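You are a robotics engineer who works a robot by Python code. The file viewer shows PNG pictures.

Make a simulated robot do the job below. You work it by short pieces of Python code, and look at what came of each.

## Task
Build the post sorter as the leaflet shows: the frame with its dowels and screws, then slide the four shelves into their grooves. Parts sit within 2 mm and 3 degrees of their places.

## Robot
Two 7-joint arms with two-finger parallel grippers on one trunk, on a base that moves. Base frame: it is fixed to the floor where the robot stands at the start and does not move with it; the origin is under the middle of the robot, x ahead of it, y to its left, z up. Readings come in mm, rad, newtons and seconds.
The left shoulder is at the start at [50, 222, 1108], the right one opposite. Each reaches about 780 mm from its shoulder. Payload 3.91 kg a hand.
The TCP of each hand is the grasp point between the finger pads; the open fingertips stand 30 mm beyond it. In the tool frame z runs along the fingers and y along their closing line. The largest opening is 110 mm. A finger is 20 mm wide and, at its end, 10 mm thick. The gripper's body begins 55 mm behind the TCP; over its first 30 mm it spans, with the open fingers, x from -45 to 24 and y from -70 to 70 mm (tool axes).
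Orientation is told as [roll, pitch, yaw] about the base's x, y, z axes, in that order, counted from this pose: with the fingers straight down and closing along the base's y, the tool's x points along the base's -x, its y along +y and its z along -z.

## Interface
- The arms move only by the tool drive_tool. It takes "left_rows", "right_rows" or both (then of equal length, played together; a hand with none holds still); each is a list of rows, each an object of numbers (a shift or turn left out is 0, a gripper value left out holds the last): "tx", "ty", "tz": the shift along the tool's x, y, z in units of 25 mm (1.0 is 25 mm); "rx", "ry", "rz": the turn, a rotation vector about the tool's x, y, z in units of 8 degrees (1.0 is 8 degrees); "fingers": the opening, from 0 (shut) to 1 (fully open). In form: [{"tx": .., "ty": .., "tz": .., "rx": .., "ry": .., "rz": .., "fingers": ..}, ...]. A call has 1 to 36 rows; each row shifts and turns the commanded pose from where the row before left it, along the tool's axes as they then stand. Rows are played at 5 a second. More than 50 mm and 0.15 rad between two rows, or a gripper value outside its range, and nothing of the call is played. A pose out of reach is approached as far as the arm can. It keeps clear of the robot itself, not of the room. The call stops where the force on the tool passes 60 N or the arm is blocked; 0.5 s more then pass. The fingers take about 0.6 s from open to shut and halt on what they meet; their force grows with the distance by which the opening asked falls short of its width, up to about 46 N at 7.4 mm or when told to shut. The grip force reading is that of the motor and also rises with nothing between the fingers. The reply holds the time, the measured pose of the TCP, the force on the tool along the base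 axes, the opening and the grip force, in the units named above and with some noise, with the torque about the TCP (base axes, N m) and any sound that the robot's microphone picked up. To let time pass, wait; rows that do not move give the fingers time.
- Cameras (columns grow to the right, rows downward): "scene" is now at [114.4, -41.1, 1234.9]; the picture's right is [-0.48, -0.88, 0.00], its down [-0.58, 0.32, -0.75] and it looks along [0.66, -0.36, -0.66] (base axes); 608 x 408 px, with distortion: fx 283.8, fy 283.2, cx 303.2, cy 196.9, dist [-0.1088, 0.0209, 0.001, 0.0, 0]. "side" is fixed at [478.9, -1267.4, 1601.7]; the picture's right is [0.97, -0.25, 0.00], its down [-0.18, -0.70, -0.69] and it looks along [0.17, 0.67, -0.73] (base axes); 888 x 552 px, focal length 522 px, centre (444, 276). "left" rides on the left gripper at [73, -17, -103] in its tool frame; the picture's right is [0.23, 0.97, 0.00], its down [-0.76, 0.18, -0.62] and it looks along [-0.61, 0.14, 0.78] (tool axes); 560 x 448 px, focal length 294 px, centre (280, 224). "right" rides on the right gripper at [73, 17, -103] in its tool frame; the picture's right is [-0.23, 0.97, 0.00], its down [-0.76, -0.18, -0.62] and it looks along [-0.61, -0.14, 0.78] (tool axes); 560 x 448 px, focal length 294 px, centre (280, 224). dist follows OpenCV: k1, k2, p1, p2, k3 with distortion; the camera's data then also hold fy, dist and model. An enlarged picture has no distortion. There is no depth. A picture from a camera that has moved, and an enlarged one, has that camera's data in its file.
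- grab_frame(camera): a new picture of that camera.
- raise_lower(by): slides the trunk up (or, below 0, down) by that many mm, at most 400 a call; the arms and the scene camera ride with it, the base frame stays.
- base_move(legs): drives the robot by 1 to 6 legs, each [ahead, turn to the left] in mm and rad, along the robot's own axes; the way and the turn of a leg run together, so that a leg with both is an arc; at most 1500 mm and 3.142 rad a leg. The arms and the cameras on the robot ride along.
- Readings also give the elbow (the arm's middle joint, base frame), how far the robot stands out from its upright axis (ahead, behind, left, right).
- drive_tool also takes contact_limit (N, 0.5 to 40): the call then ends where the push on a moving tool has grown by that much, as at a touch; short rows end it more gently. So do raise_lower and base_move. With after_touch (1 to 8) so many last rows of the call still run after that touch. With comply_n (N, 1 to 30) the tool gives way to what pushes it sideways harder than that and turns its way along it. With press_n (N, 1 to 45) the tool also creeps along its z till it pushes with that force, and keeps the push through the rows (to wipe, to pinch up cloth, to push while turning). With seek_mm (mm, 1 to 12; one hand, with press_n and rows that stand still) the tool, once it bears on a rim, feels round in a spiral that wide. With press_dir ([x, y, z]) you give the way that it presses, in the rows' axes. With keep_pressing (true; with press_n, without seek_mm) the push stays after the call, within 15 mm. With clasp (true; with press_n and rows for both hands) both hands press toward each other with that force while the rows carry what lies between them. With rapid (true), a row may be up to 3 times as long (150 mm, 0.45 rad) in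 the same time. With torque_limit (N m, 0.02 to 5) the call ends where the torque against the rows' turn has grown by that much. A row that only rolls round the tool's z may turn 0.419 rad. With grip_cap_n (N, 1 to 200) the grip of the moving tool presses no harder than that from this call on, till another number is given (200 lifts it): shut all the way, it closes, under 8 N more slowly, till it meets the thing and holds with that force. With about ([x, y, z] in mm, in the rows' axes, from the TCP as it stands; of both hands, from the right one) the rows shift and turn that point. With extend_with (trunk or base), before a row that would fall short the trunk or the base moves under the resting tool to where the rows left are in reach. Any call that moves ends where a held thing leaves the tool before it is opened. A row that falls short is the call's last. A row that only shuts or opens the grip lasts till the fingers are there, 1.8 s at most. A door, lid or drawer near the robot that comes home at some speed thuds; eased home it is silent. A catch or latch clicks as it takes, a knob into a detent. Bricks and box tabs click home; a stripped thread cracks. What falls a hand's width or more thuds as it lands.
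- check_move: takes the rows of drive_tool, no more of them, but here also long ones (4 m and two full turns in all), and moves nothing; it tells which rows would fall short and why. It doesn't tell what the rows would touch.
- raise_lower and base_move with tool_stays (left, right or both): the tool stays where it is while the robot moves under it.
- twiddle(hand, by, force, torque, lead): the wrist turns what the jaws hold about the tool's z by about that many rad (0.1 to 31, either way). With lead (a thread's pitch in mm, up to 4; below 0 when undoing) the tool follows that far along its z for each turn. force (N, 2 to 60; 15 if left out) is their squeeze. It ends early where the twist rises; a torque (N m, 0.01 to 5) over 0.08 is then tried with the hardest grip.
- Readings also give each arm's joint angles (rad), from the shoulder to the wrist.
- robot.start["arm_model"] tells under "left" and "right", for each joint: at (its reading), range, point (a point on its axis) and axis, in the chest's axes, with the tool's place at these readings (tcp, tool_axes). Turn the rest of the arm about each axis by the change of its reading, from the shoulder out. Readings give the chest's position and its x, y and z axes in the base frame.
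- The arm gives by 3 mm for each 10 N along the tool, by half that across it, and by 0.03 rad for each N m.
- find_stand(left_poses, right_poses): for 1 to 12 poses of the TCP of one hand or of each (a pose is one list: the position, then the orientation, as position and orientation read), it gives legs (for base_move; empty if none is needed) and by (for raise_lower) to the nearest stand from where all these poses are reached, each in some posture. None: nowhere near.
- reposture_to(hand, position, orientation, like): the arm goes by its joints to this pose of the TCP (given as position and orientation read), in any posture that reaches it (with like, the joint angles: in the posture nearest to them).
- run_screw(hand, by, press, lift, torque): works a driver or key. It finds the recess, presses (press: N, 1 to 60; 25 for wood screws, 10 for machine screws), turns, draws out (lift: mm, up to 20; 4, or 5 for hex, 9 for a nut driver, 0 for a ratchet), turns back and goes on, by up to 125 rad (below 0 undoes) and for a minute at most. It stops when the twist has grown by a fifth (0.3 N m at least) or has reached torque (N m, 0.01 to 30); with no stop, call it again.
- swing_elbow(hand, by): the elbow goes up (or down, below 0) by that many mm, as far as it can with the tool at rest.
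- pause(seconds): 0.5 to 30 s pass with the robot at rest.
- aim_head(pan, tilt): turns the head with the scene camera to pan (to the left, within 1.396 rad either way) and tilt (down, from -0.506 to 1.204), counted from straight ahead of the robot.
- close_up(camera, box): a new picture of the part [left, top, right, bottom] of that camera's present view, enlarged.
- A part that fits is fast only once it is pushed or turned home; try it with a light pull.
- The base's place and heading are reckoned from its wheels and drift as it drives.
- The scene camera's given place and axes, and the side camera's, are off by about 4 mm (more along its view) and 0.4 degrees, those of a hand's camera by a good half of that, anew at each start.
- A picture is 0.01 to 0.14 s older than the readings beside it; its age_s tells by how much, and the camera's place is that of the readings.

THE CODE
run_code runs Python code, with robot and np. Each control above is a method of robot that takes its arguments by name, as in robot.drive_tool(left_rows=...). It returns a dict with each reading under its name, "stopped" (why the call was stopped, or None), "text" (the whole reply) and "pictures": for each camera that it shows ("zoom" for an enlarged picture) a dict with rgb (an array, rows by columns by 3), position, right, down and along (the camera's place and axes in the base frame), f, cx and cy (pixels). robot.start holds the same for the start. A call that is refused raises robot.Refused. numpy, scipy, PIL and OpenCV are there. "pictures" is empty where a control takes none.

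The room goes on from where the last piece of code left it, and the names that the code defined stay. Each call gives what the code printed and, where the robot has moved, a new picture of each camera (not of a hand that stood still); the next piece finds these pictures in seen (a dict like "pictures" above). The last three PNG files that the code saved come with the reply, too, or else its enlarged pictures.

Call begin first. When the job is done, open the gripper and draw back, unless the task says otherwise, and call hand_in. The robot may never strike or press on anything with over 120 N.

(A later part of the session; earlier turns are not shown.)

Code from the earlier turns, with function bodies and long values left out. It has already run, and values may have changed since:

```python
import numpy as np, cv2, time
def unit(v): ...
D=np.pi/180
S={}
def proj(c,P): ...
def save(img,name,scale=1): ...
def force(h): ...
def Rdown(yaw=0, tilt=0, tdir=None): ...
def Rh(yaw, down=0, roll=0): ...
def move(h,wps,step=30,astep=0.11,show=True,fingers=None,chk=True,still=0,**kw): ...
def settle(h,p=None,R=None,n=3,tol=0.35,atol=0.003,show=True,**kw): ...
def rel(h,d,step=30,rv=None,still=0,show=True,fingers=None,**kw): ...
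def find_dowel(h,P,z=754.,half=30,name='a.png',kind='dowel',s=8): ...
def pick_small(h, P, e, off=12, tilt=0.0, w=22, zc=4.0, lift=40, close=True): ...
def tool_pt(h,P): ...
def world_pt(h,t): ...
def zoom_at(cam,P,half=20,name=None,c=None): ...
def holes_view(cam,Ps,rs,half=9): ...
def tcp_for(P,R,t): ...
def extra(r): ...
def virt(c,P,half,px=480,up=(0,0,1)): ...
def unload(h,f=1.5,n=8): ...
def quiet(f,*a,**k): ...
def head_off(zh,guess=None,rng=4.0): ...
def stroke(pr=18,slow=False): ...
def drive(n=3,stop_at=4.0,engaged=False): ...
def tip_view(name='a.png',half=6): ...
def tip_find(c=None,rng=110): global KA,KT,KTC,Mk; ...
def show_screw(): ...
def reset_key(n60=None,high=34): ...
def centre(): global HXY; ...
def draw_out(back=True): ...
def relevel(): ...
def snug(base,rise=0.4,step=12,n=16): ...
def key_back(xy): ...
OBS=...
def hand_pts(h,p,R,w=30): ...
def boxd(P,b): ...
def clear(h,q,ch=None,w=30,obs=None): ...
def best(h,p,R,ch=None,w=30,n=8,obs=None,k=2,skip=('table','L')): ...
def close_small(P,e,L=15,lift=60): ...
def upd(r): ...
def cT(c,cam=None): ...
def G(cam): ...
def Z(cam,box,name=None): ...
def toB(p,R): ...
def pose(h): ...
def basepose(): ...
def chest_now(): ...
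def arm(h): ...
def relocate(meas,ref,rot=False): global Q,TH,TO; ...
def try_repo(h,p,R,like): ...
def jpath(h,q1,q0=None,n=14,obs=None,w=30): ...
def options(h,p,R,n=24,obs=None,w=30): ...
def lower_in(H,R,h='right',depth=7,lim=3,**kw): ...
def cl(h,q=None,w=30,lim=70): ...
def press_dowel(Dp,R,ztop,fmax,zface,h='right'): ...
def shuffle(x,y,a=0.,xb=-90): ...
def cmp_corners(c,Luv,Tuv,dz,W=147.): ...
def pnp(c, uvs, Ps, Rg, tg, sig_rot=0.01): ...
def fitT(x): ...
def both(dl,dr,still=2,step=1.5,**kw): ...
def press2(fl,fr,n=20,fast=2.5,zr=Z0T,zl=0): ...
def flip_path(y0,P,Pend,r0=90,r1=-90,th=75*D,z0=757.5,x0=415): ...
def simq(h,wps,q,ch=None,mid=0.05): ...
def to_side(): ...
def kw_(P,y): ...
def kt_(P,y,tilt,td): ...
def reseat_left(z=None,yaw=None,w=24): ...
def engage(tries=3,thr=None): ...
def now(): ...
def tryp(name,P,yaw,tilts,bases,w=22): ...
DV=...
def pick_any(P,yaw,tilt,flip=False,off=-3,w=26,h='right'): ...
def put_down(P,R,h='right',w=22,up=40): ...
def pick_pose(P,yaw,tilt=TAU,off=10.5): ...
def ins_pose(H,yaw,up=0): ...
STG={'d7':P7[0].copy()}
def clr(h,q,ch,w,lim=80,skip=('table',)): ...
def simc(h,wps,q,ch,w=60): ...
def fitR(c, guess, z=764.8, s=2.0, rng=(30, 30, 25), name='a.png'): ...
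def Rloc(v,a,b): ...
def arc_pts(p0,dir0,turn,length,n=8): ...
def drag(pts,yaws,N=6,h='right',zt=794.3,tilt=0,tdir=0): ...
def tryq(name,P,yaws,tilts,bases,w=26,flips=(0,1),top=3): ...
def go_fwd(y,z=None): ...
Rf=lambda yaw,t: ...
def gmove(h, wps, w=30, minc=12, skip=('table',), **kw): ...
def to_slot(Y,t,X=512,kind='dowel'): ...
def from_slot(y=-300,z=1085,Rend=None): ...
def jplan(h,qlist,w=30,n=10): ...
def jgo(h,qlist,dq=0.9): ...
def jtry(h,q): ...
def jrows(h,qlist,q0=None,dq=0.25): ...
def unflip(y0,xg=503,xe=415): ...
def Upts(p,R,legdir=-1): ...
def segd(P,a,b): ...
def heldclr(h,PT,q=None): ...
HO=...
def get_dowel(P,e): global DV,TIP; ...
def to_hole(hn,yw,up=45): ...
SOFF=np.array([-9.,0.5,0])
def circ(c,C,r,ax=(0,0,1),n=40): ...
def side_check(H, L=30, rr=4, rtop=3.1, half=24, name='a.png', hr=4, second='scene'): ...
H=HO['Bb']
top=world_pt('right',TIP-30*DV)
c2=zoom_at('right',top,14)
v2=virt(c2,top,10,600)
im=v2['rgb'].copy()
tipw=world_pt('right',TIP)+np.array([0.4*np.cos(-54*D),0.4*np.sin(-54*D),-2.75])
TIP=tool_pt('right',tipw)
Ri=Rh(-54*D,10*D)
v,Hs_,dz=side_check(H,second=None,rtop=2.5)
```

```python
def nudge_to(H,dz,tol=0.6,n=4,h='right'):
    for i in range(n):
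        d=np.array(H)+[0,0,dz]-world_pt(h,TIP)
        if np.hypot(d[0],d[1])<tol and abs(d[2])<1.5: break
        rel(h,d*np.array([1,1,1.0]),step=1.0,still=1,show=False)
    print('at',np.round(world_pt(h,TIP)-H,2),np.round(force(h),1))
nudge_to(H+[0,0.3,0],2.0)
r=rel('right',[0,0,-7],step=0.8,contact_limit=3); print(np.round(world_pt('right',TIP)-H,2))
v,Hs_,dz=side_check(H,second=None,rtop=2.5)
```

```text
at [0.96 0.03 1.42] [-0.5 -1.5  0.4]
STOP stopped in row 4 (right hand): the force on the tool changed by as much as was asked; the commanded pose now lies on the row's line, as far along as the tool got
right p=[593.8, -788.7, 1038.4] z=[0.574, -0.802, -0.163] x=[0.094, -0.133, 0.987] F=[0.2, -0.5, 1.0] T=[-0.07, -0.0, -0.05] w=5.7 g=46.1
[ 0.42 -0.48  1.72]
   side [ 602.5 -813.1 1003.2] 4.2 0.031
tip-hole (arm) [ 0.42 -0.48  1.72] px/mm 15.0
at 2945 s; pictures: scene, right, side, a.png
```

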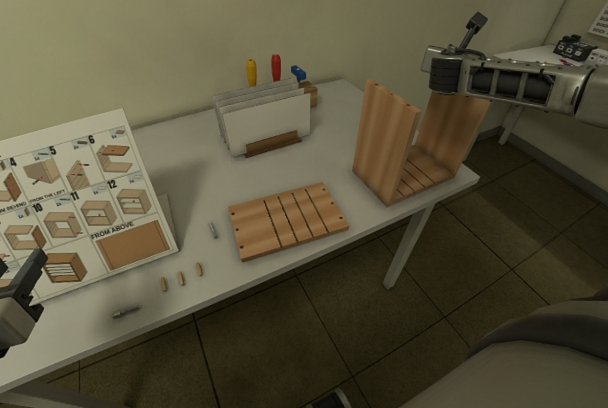

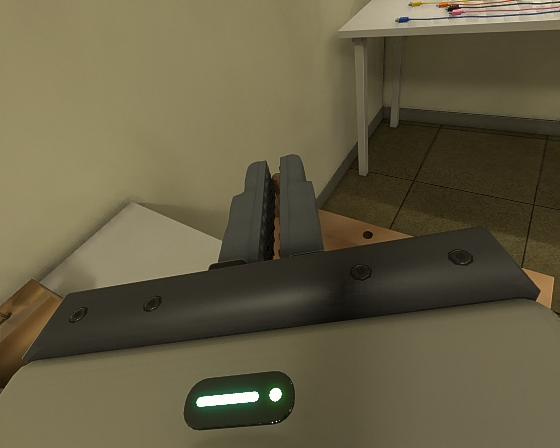

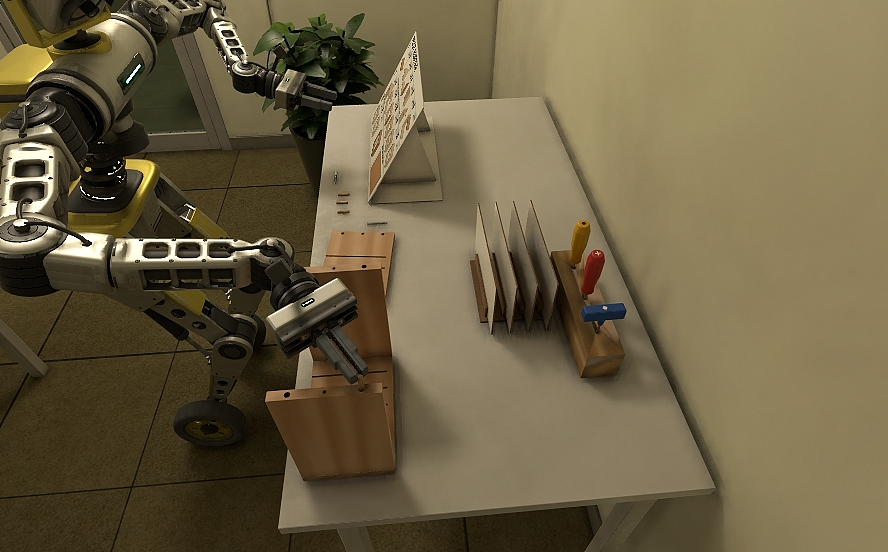

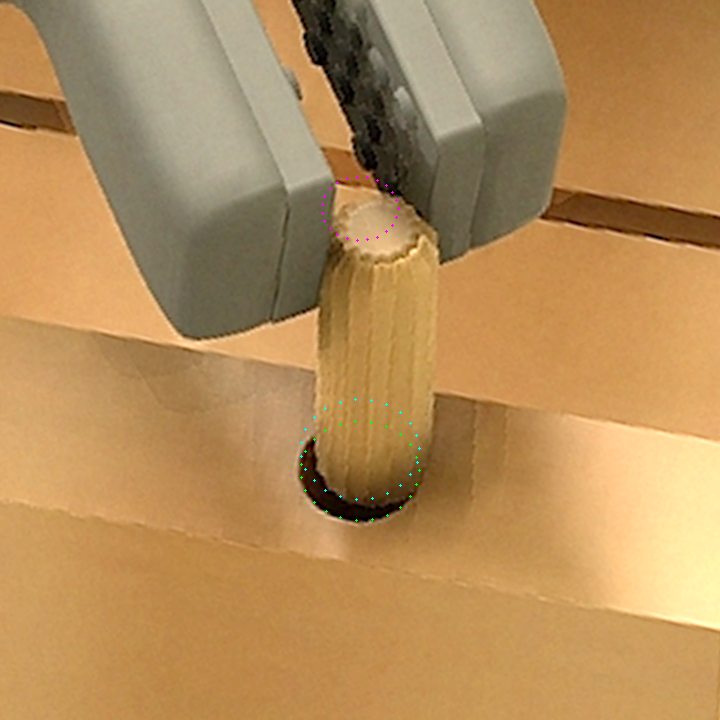

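```python
rel('right',[-1.0,0,0],step=0.5,still=1,show=False); print(np.round(world_pt('right',TIP)-H,2))
for i in range(4):
    r=rel('right',[0,0,-2],step=0.7,still=2,show=False); F=force('right'); print(np.round(world_pt('right',TIP)-H,2),np.round(F,1))
    if F[2]>7 or np.hypot(F[0],F[1])>2.5: break
v,Hs_,dz=side_check(H,second=None,rtop=2.5)
```

```text
[-0.68  0.46  1.71]
[ 0.31 -0.26 -0.82] [-0.1 -1.8  2.1]
[ 0.6  -1.18  0.07] [-0.  -3.1  5. ]
   side [ 602.4 -812.7 1003.2] 4.2 0.029
tip-hole (arm) [ 0.6  -1.18  0.07] px/mm 15.0
at 2948 s; pictures: scene, side, a.png
```

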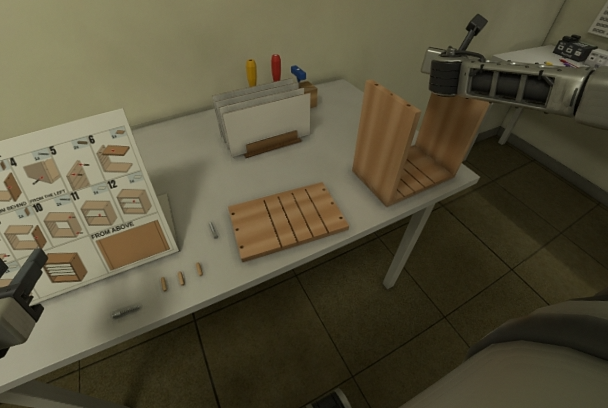

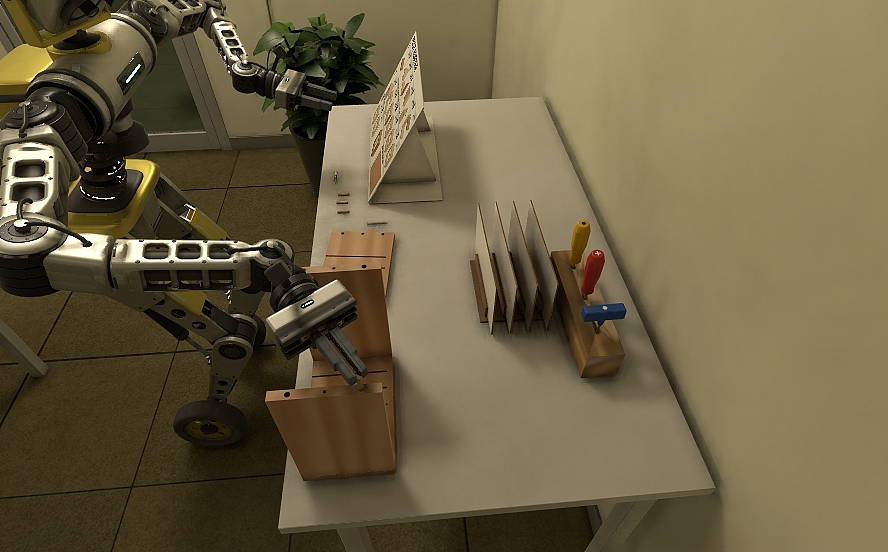

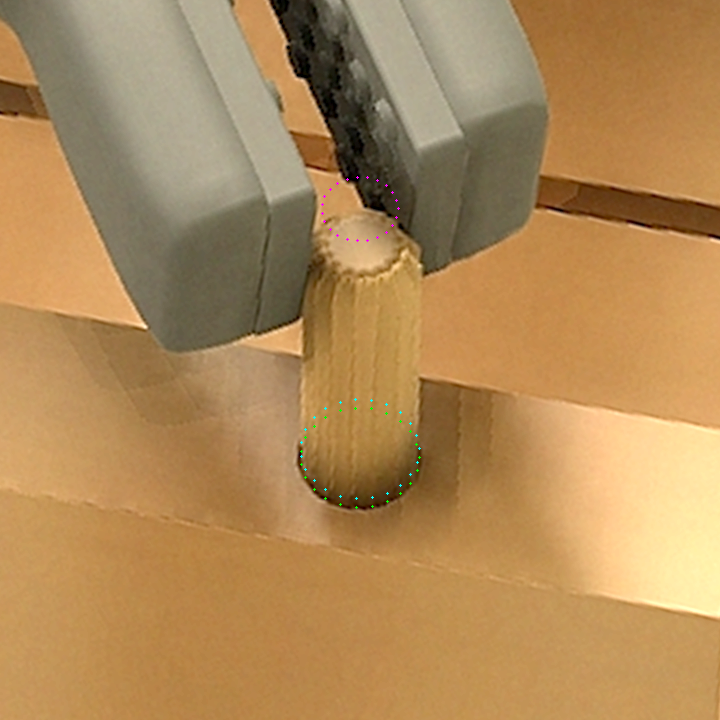

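```python
def seat(H,fmax=11,n=8,dmax=-7,h='right'):
    for i in range(n):
        F=force(h); d=np.clip(F[:2]*0.2,-0.7,0.7)*(np.abs(F[:2])>0.9)
        r=rel(h,[d[0],d[1],-1.5],step=0.8,still=2,show=False); F=force(h); e=world_pt(h,TIP)-H; print(np.round(e,1),np.round(F,1),round(S['right_grip_width'],1) if 'right_grip_width' in S else '',extra(r))
        if F[2]>fmax or np.hypot(F[0],F[1])>4 or e[2]<dmax: break
seat(H)
v,Hs_,dz=side_check(H,second=None,rtop=2.5); print(cl('right',w=8))
```

```text
[ 0.4 -0.9 -1.5] [-1.  -2.2  6.6] 5.7 []
[ 0.4 -1.  -1.9] [-0.4 -2.9  7.5] 5.7 []
[-0.9  0.1 -1.2] [ 2.6 -2.7  9.5] 5.7 []
[-0.8 -0.1 -1.6] [ 0.7 -1.8  8.7] 5.7 []
[ 0.9 -1.6 -3.4] [ 0.1 -1.7 10.4] 5.7 []
[-0.  -1.5 -4.6] [ 0.6 -1.4 11.8] 5.7 []
   side [ 602.4 -812.9 1003.2] 4.2 0.026
tip-hole (arm) [-0.03 -1.48 -4.64] px/mm 15.0
{'T': 10, 'B': 14}
at 2954 s; pictures: scene, right, side, a.png
```

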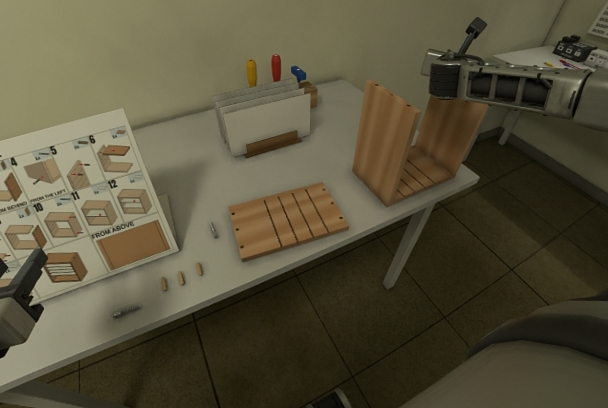

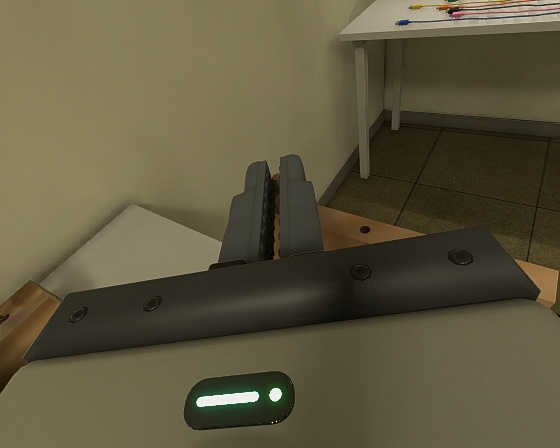

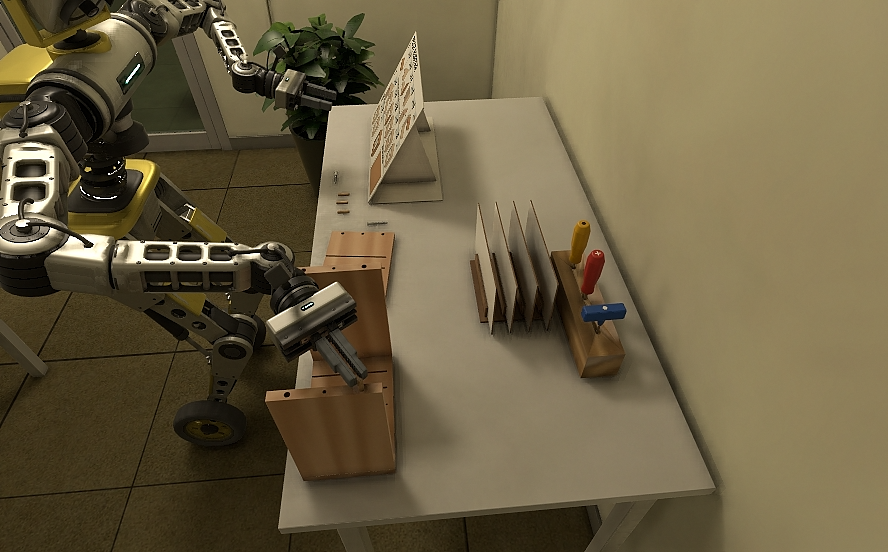

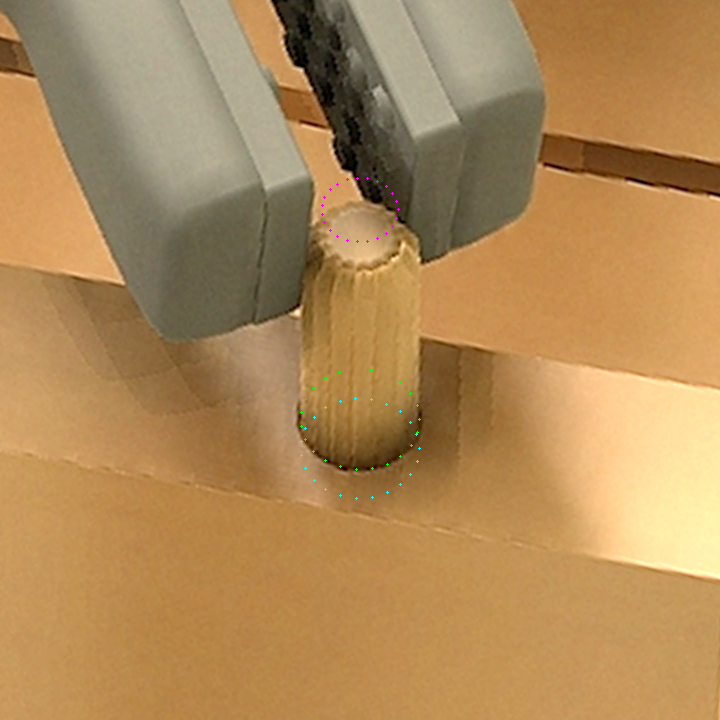

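```python
def let_go(yw):
    unload('right')
    upd(robot.drive_tool(right_rows=[dict(fingers=float(x/110)) for x in (7,10,14,18,22,22)]))
    quiet(rel,'right',[-12*np.cos(yw*D),-12*np.sin(yw*D),8],step=4); quiet(rel,'right',[-20*np.cos(yw*D),-20*np.sin(yw*D),45],step=12)
def back_to_pick(dn,T):
    gmove('right',[([480,-390,1075],Rh(-10*D,42*D,0)),([460,-300,1000],Rh(0,60*D,90*D)),([460,-230,930],Rdown(0,20*D)),(np.r_[STG[dn][:2]+[-22,8],842],Rdown(0,T))],w=22,astep=0.13)
    return find_dowel('right',STG[dn],half=22,name='c.png')
def get_dowel(P,e,T):
    global TIP,DV
    e=np.array(e); e=e if e[0]>0 else -e
    pick_small('right',P,e,off=10.0,tilt=T)
    TIP,DV=close_small(P,e)
let_go(-54); v,Hs_,dz=side_check(H,second=None,rtop=2.5,name='a.png')
T9=9*D
P,e=back_to_pick('d5',T9)
```

```text
side [ 601.  -813.9 1003.2] 4.2 0.029
tip-hole (arm) [-18.95  25.68  49.47] px/mm 15.0
right p=[493.6, -131.8, 842.4] z=[0.156, -0.006, -0.988] x=[-0.988, 0.0, -0.156] F=[0.4, -0.4, -0.3] T=[0.02, -0.01, 0.03] w=21.7 g=0.0 [ 1.16  0.12 -1.4   1.52  1.   -1.62  1.32] {'leaf': 79}
dowel [ 517.39 -139.1 ] dir -180.0 len 31.9 wid 7.8
at 2972 s; pictures: scene, right, side, a.png, c.png
```

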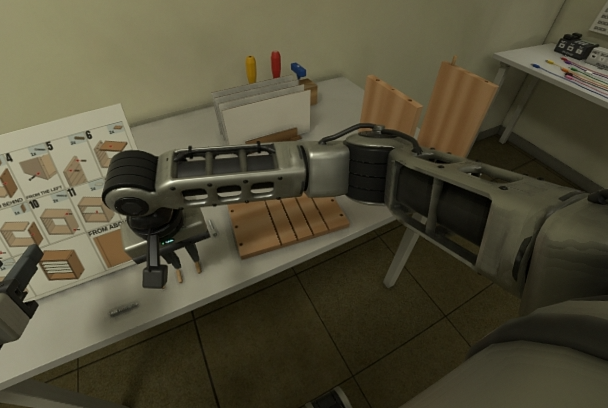

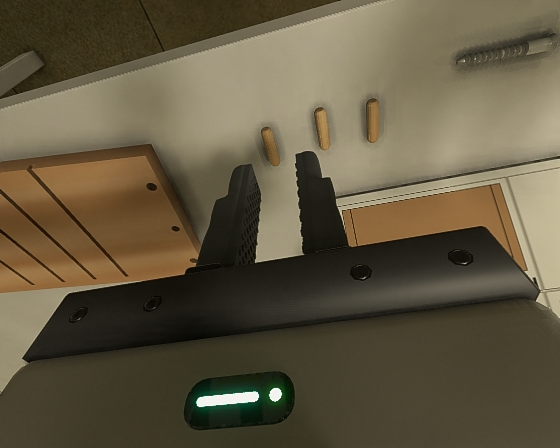

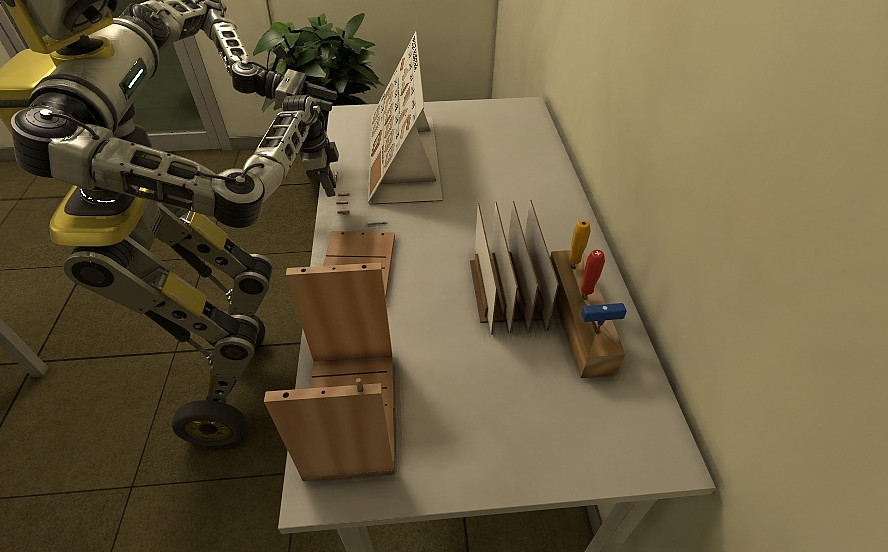

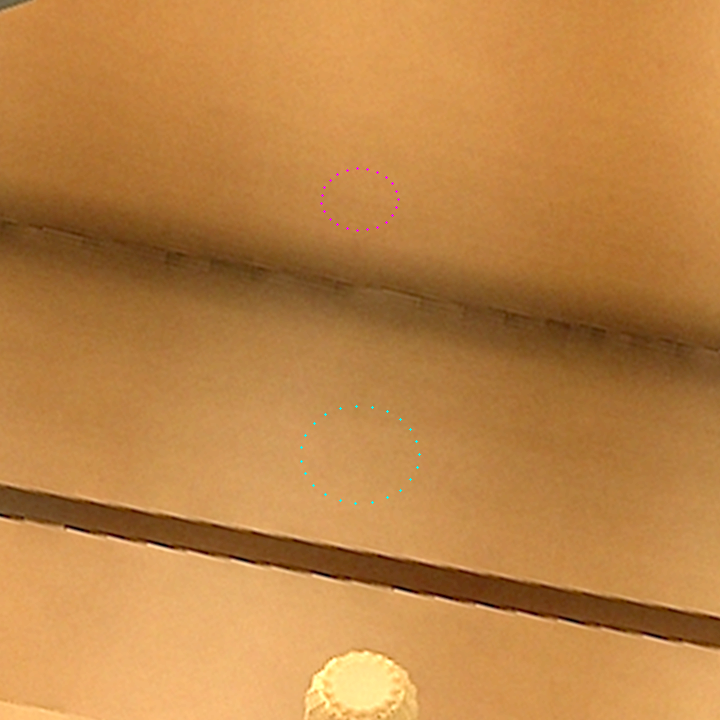

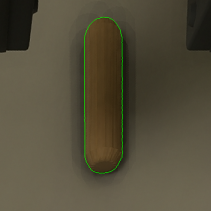

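```python
get_dowel(P,e,T9)
OBS['dBb']=([604,-820,1003],[616,-808,1027])
def to_look(hn,yw,T):
    Ri=Rh(yw*D,T); b=-np.array([np.cos(yw*D),np.sin(yw*D),0]); p=tcp_for(HO[hn]+b*62+[0,0,28],Ri,TIP)
    gmove('right',[([460,-230,930],Rdown(0,20*D)),([460,-300,1000],Rh(0,60*D,90*D)),([480,-390,1075],Rh(-10*D,42*D,0)),(p+[0,0,30],Ri),(p,Ri)],w=8,astep=0.13)
    out,im=holes_view('right',[HO[hn]],[4],half=9); save(im,'c.png'); HO[hn]=out[0][2]
    return Ri
Ri=to_look('Bf',-28,T9)
```

```text
settled 2 err [-0.55  0.05  0.09] 0.0053
STOP stopped in row 8 (right hand): the force on the tool changed by as much as was asked; the commanded pose now lies on the row's line, as far along as the tool got
right p=[503.9, -138.7, 780.8] z=[0.159, -0.005, -0.987] x=[-0.987, -0.001, -0.159] F=[-0.2, -0.1, 0.2] T=[0.03, 0.03, -0.01] w=21.4 g=0.0
right p=[503.9, -138.7, 780.8] z=[0.159, -0.005, -0.987] x=[-0.987, -0.001, -0.159] F=[0.3, 0.8, 0.1] T=[0.0, 0.03, 0.0] w=6.1 g=46.0
right p=[503.9, -140.8, 840.1] z=[0.158, -0.005, -0.987] x=[-0.987, -0.001, -0.158] F=[-0.9, 0.2, -0.9] T=[-0.02, -0.01, 0.02] w=6.1 g=45.4
centre [-9.1  0.  28.6] dir [-0.99  0.    0.16] tip [-23.9   0.   31. ]
right p=[437.0, -772.5, 1059.4] z=[0.87, -0.467, -0.158] x=[0.136, -0.081, 0.987] F=[-0.2, -0.4, -0.7] T=[0.04, 0.01, 0.0] w=6.1 g=46.1 [ 1.92  2.07 -1.92  2.03  0.24 -0.5  -1.94] {'B': 55}
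   right [ 511.6 -820.3 1003.2] 3.8 0.005
at 2991 s; pictures: scene, right, side, a.png, b.png, c.png
```

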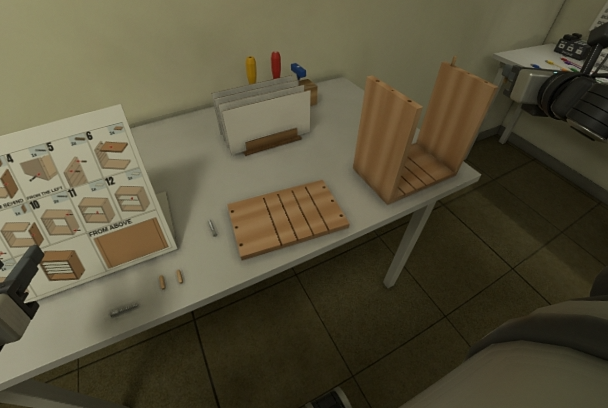

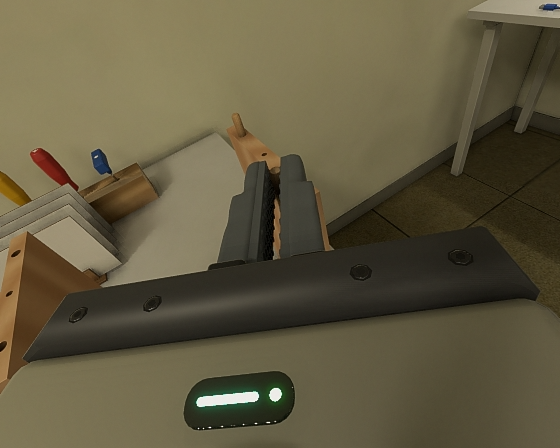

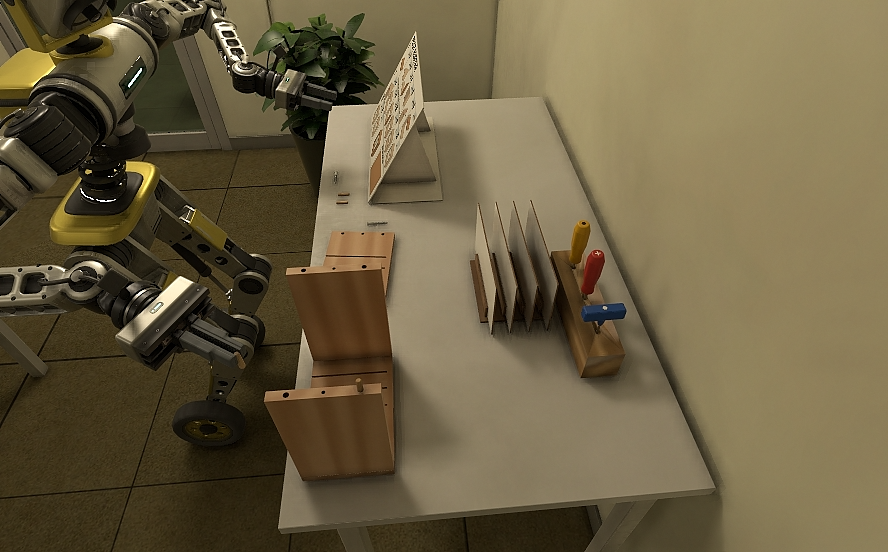

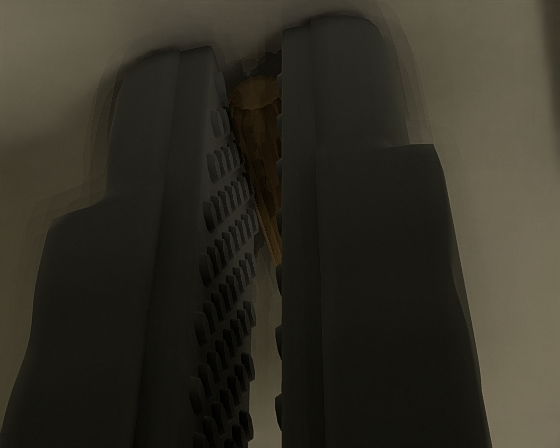

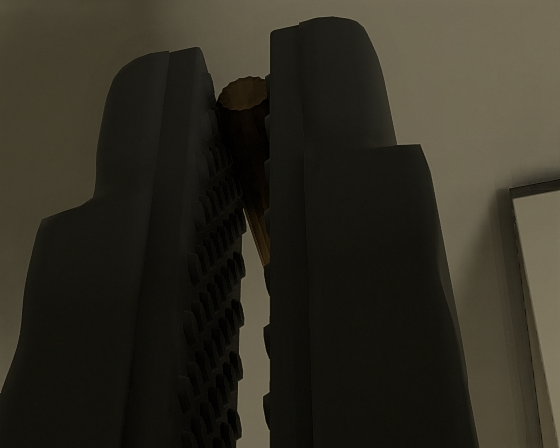

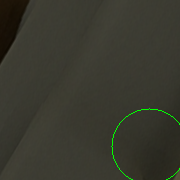

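```python
SOFF=np.array([-9.,0.8,0])
o,_=holes_view('side',[np.array([506.5,-813,1003.2])],[4],half=9); HO['Bf']=o[0][2]-SOFF; H=HO['Bf']; print(H)
def hover(H,Ri):
    gmove('right',[(tcp_for(H+[0,0,25],Ri,TIP),Ri)],w=8)
    move('right',[(tcp_for(H+[0,0,8],Ri,TIP),Ri)],step=4,show=False); settle('right',tcp_for(H+[0,0,6],Ri,TIP),Ri,n=2,tol=0.8,atol=0.006); print(cl('right',w=8))
hover(H,Ri)
v,Hs_,dz=side_check(H,second='scene',rtop=2.5)
```

```text
side [ 506.2 -812.5 1003.2] 4 0.05
[ 515.2 -813.3 1003.2]
right p=[491.0, -799.3, 1055.6] z=[0.876, -0.459, -0.15] x=[0.134, -0.068, 0.989] F=[0.5, 0.1, 0.3] T=[0.03, 0.02, 0.04] w=6.1 g=45.9 [ 1.97  1.86 -2.02  1.79  0.16 -0.44 -1.82] {'B': 40}
settled 1 err [ 0.19  0.1  -0.06] 0.007
{'B': 20}
   side [ 506.  -812.7 1003.2] 4 0.036
tip-hole (arm) [-0.09 -0.29  6.23] px/mm 15.0
at 2994 s; pictures: scene, right, side, a.png
```

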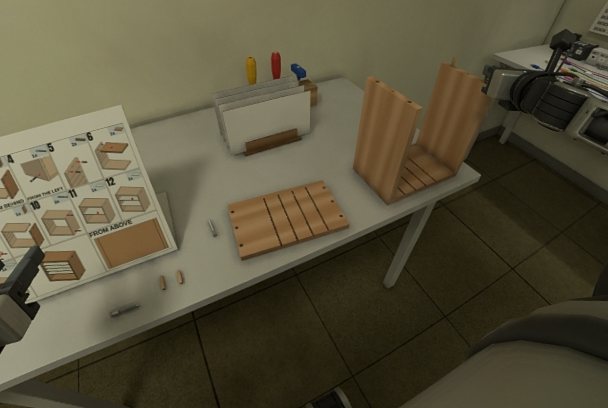

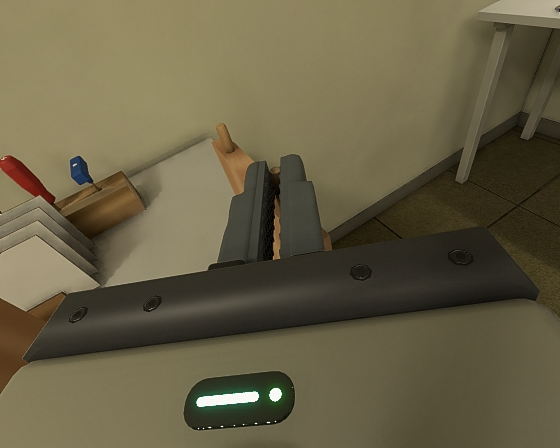

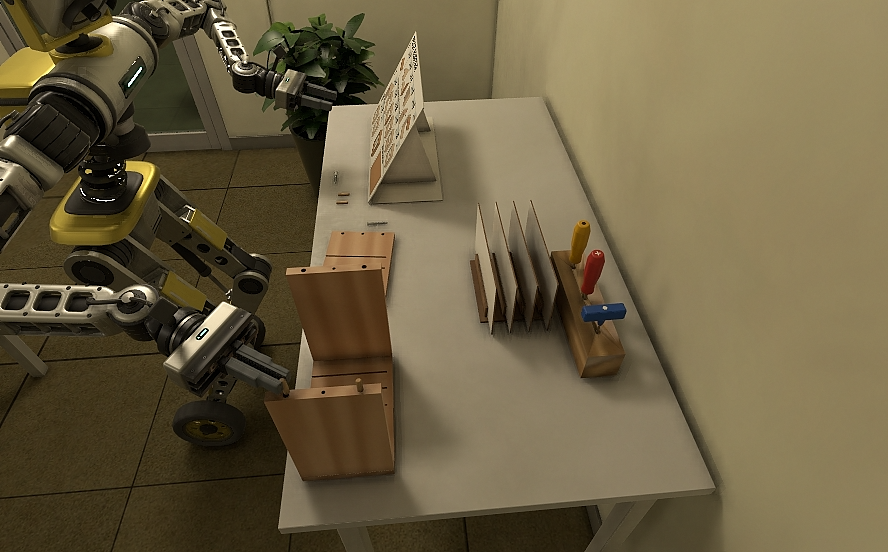

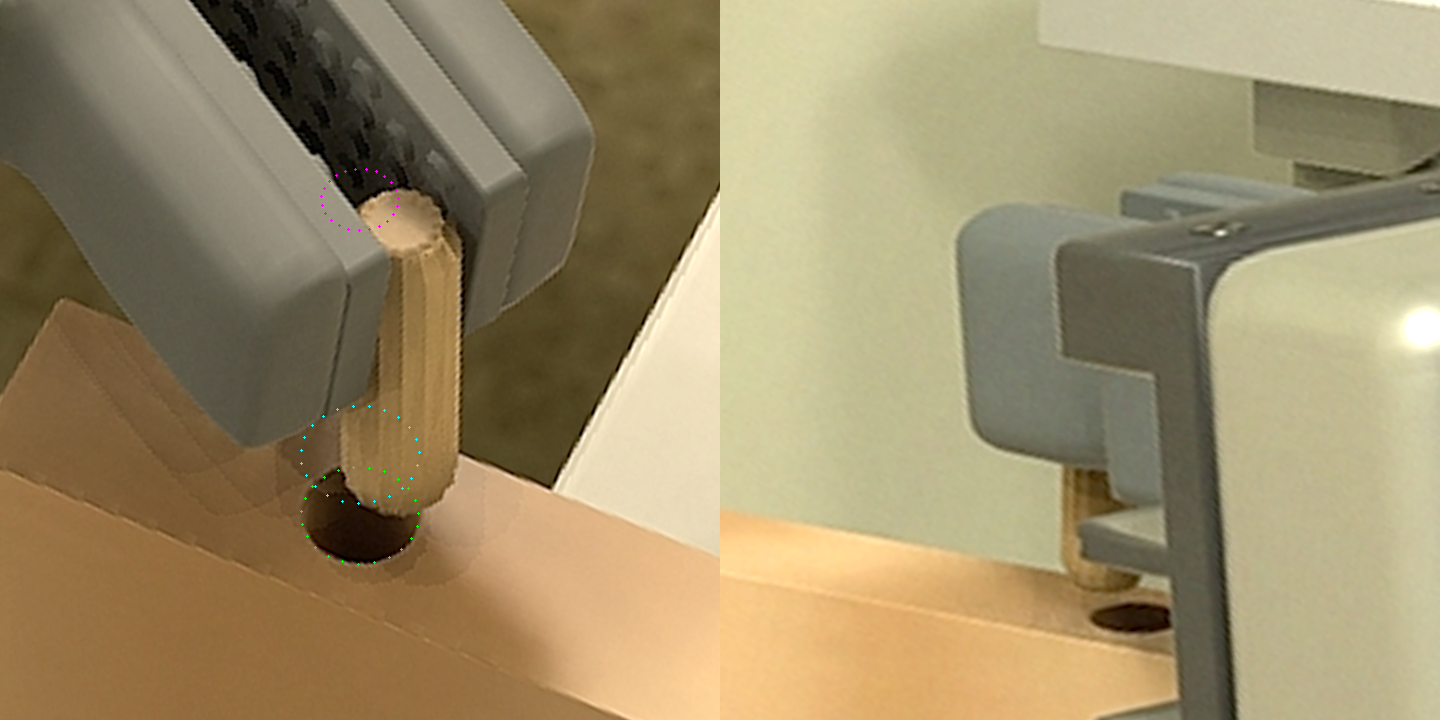

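```python
e0=world_pt('right',TIP)-H
He=H+np.array([e0[0]-2.2,e0[1]-1.4,2.8])
nudge_to(He,2.0)
v,Hs_,dz=side_check(H,second='scene',rtop=2.5)
```

```text
at [ 0.56 -1.54  2.56] [-0.7  0.1  0.3]
   side [ 506.3 -812.6 1003.2] 4 0.028
tip-hole (arm) [-1.73 -3.23  5.36] px/mm 15.0
at 2998 s; pictures: scene, right, side, a.png
```

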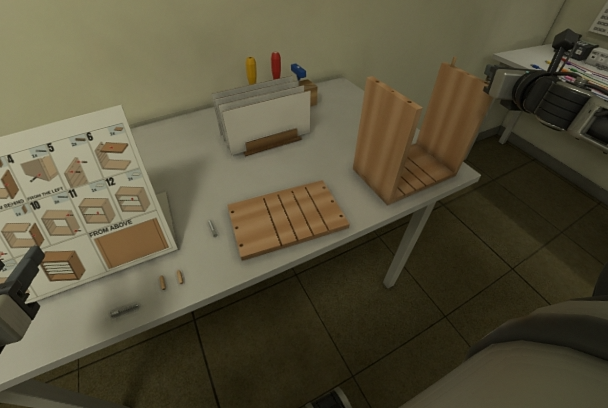

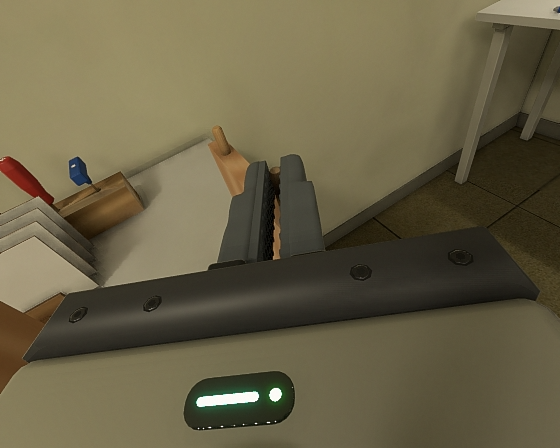

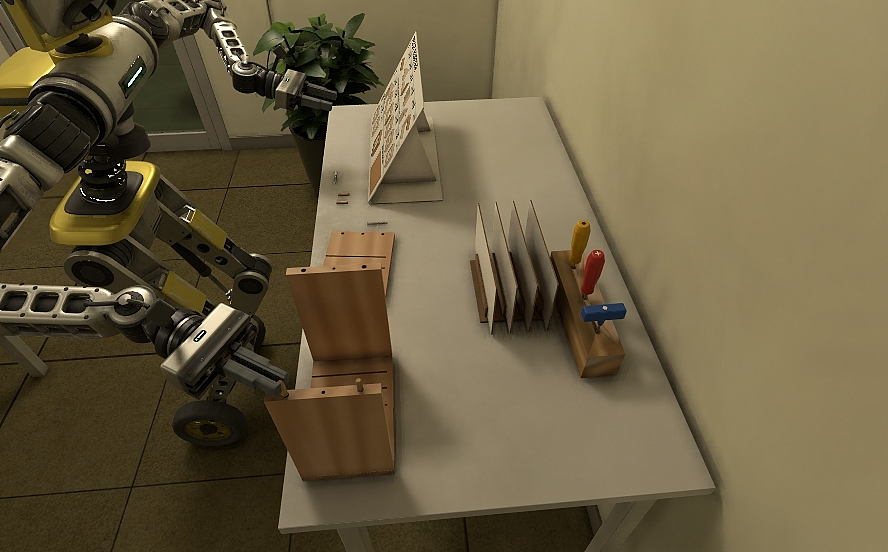

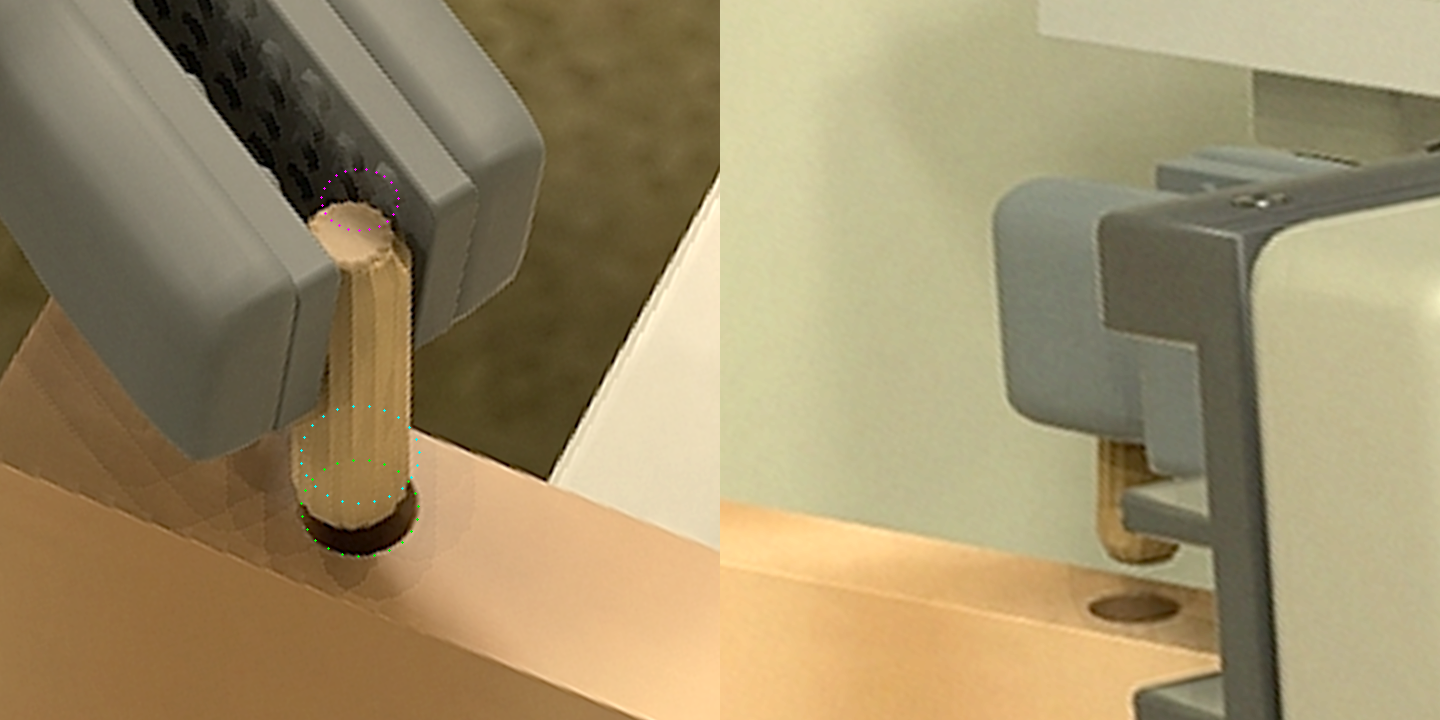

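```python
def insert(He,fmax=11,dmax=-8):
    for k in range(5):
        e=world_pt('right',TIP)-He
        if np.hypot(e[0],e[1])<0.9: break
        rel('right',[-e[0]*0.8,-e[1]*0.8,np.clip(1.5-e[2],-2,2)],step=0.8,still=1,show=False)
    e=world_pt('right',TIP)-He; print('start',np.round(e,1))
    r=quiet(rel,'right',[-e[0]*0.6,-e[1]*0.6,-e[2]-6],step=0.8,contact_limit=5); e=world_pt('right',TIP)-He; print('touch',np.round(e,1),np.round(force('right'),1))
    return e
He=He+[0.3,0.15,-1]
e=insert(He)
v,Hs_,dz=side_check(H,second='scene',rtop=2.5)
```

```text
start [-0.6 -0.6  2.6]
touch [-1.2  0.2 -3.9] [0.2 1.4 4.4]
   side [ 504.6 -812.4 1003.2] 4.4 0.02
tip-hole (arm) [-3.23 -1.31 -2.06] px/mm 15.0
at 3002 s; pictures: scene, right, side, a.png
```

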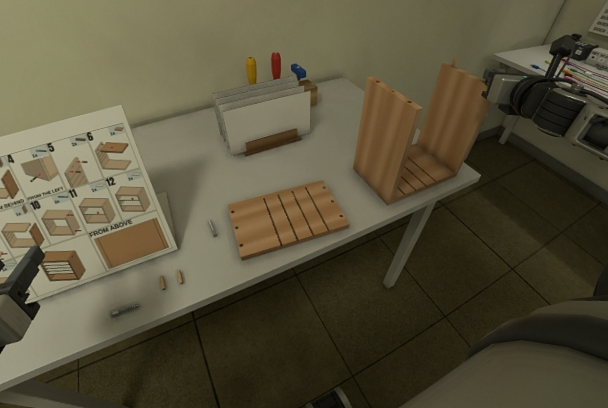

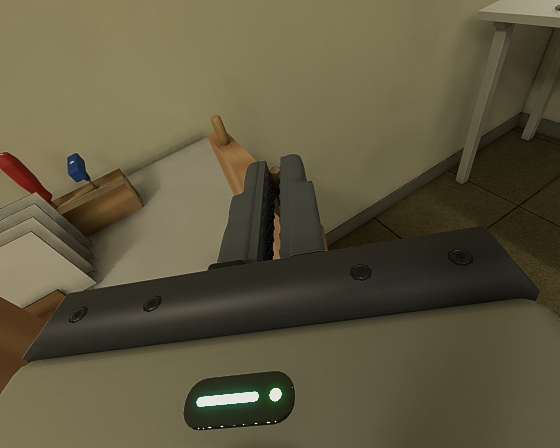

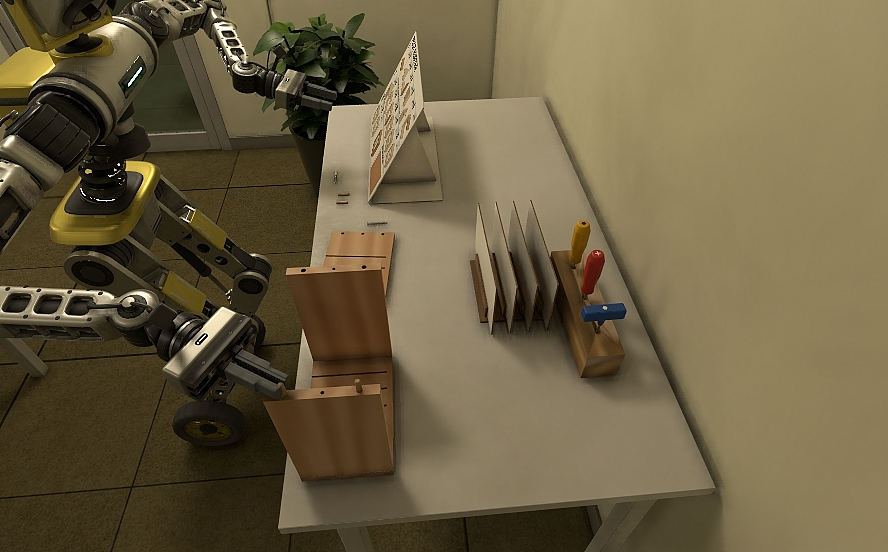

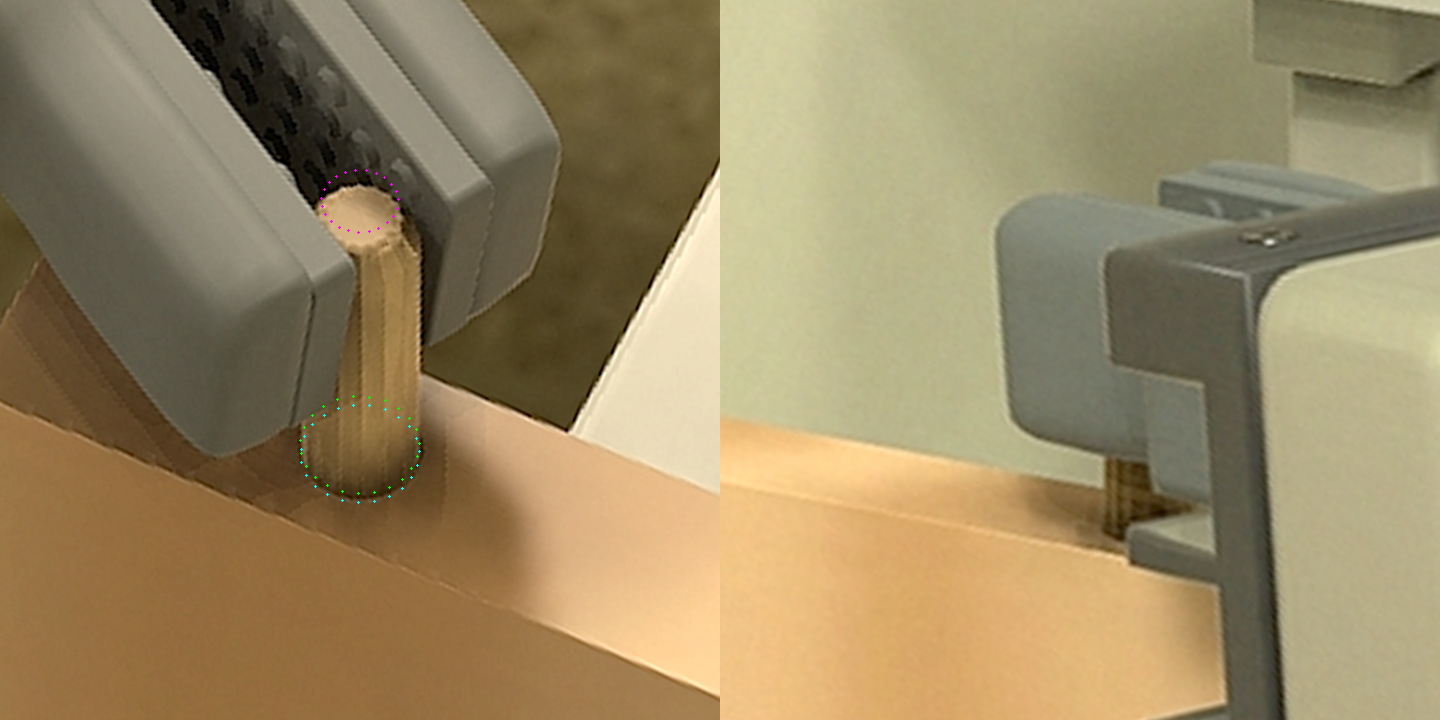

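```python
seat(He,fmax=11,dmax=-7.5)
let_go(-28)
OBS['dBf']=([508,-820,1003],[521,-808,1027])
P,e=back_to_pick('d4',T9)
o,im=holes_view('side',[np.array([600,-591,1003.2]),np.array([505,-591,1003.2])],[4,4],half=10); save(im,'a.png')
```

```text
[-0.6 -0.8 -6.1] [-0.9  0.6  5.3] 6.1 []
[-1.1  0.  -7. ] [-0.6  0.6  5.3] 6.1 []
[-1.   0.  -7.2] [0.5 0.2 6.7] 6.1 []
[-0.8  0.9 -7.2] [-1.  -0.3 10.2] 6.1 []
[-1.2  0.6 -9.2] [ 0.5 -0.   8.5] 6.1 []
right p=[489.0, -91.8, 841.6] z=[0.153, 0.001, -0.988] x=[-0.988, -0.006, -0.153] F=[-0.5, 0.6, -0.1] T=[0.02, -0.03, 0.01] w=21.9 g=0.0 [ 1.18 -0.01 -1.44  1.41  1.01 -1.6   1.34] {}
dowel [ 511.07 -101.26] dir -179.5 len 31.6 wid 7.7
   side [ 603.2 -591.6 1003.2] 3.8 0.05
   side [ 508.4 -589.2 1003.2] 4 0.05
at 3024 s; pictures: scene, right, side, c.png, a.png
```

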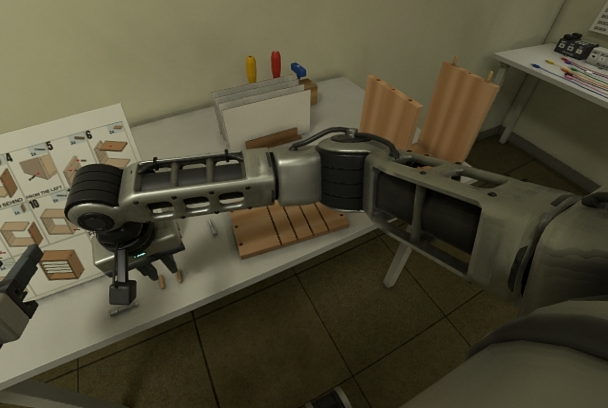

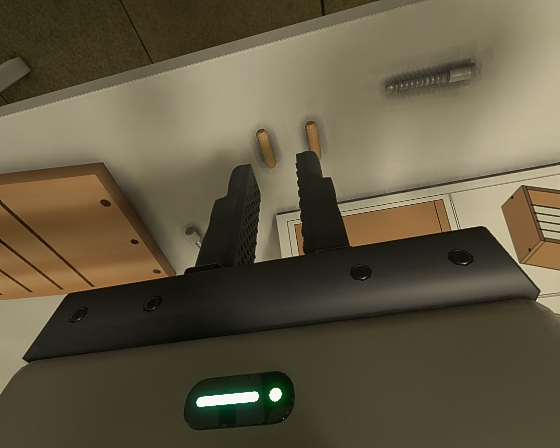

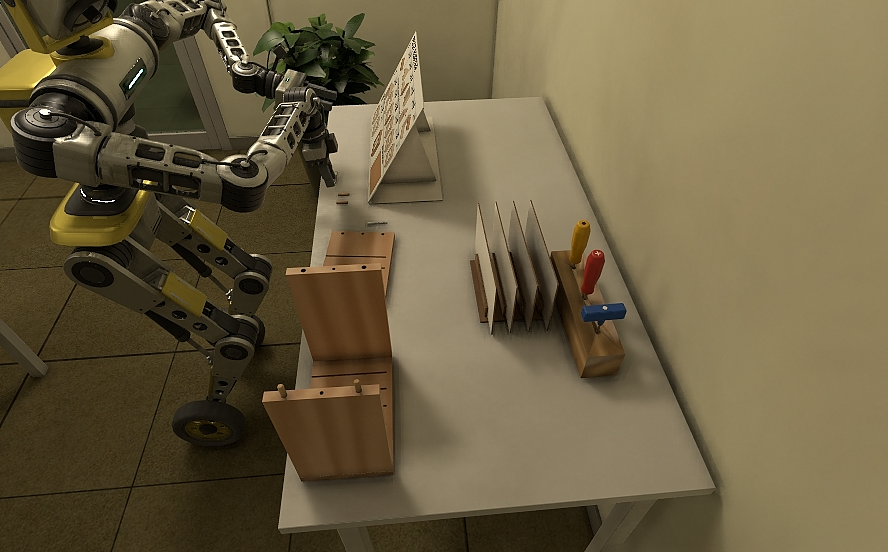

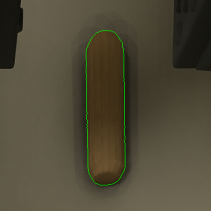

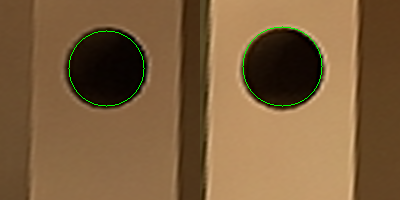

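```python
get_dowel(P,e,T9)
SOFF=np.array([-6.5,1.0,0]); HO['Tb']=o[0][2]-SOFF; HO['Tf']=o[1][2]-SOFF
def to_look(hn,yw,T,back=92,up=22):
    Ri=Rh(yw*D,T); b=-np.array([np.cos(yw*D),np.sin(yw*D),0]); p=tcp_for(HO[hn]+b*back+[0,0,up],Ri,TIP)
    gmove('right',[([460,-230,930],Rdown(0,20*D)),([460,-300,1000],Rh(0,60*D,90*D)),([480,-390,1075],Rh(-10*D,42*D,0)),(p+[0,0,30],Ri),(p,Ri)],w=8,astep=0.13)
    out,im=holes_view('right',[HO[hn]],[4],half=9); save(im,'c.png')
    return Ri,out[0][2]
Ri,Hr=to_look('Tb',-56,T9)
H=HO['Tb']; print(H,Hr)
```

```text
settled 2 err [1.16 0.51 0.19] 0.006
STOP stopped in row 9 (right hand): the force on the tool changed by as much as was asked; the commanded pose now lies on the row's line, as far along as the tool got
right p=[496.1, -100.7, 781.6] z=[0.153, 0.003, -0.988] x=[-0.988, -0.004, -0.153] F=[-0.1, -0.5, 0.8] T=[-0.02, -0.02, -0.01] w=21.9 g=0.3
right p=[496.1, -100.7, 781.6] z=[0.153, 0.003, -0.988] x=[-0.988, -0.004, -0.153] F=[-0.0, -0.5, -0.4] T=[-0.01, 0.03, -0.02] w=6.0 g=46.0
right p=[496.0, -101.8, 841.3] z=[0.151, 0.003, -0.988] x=[-0.988, -0.004, -0.151] F=[0.9, 0.9, 1.0] T=[0.0, -0.01, -0.03] w=6.0 g=45.6
centre [-10.5   0.   29.6] dir [-0.99  0.    0.15] tip [-25.4   0.   31.9]
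right p=[540.8, -492.4, 1056.4] z=[0.557, -0.814, -0.161] x=[0.09, -0.133, 0.987] F=[0.1, -0.2, 0.1] T=[-0.03, -0.02, 0.02] w=6.0 g=45.8 [ 1.98  0.71 -2.22  2.05  0.56 -2.01 -0.96] {'T': 71}
   right [ 610.1 -594.9 1003.2] 4 0.031
[ 609.7 -592.6 1003.2] [ 610.1 -594.9 1003.2]
at 3042 s; pictures: scene, right, side, a.png, b.png, c.png
```

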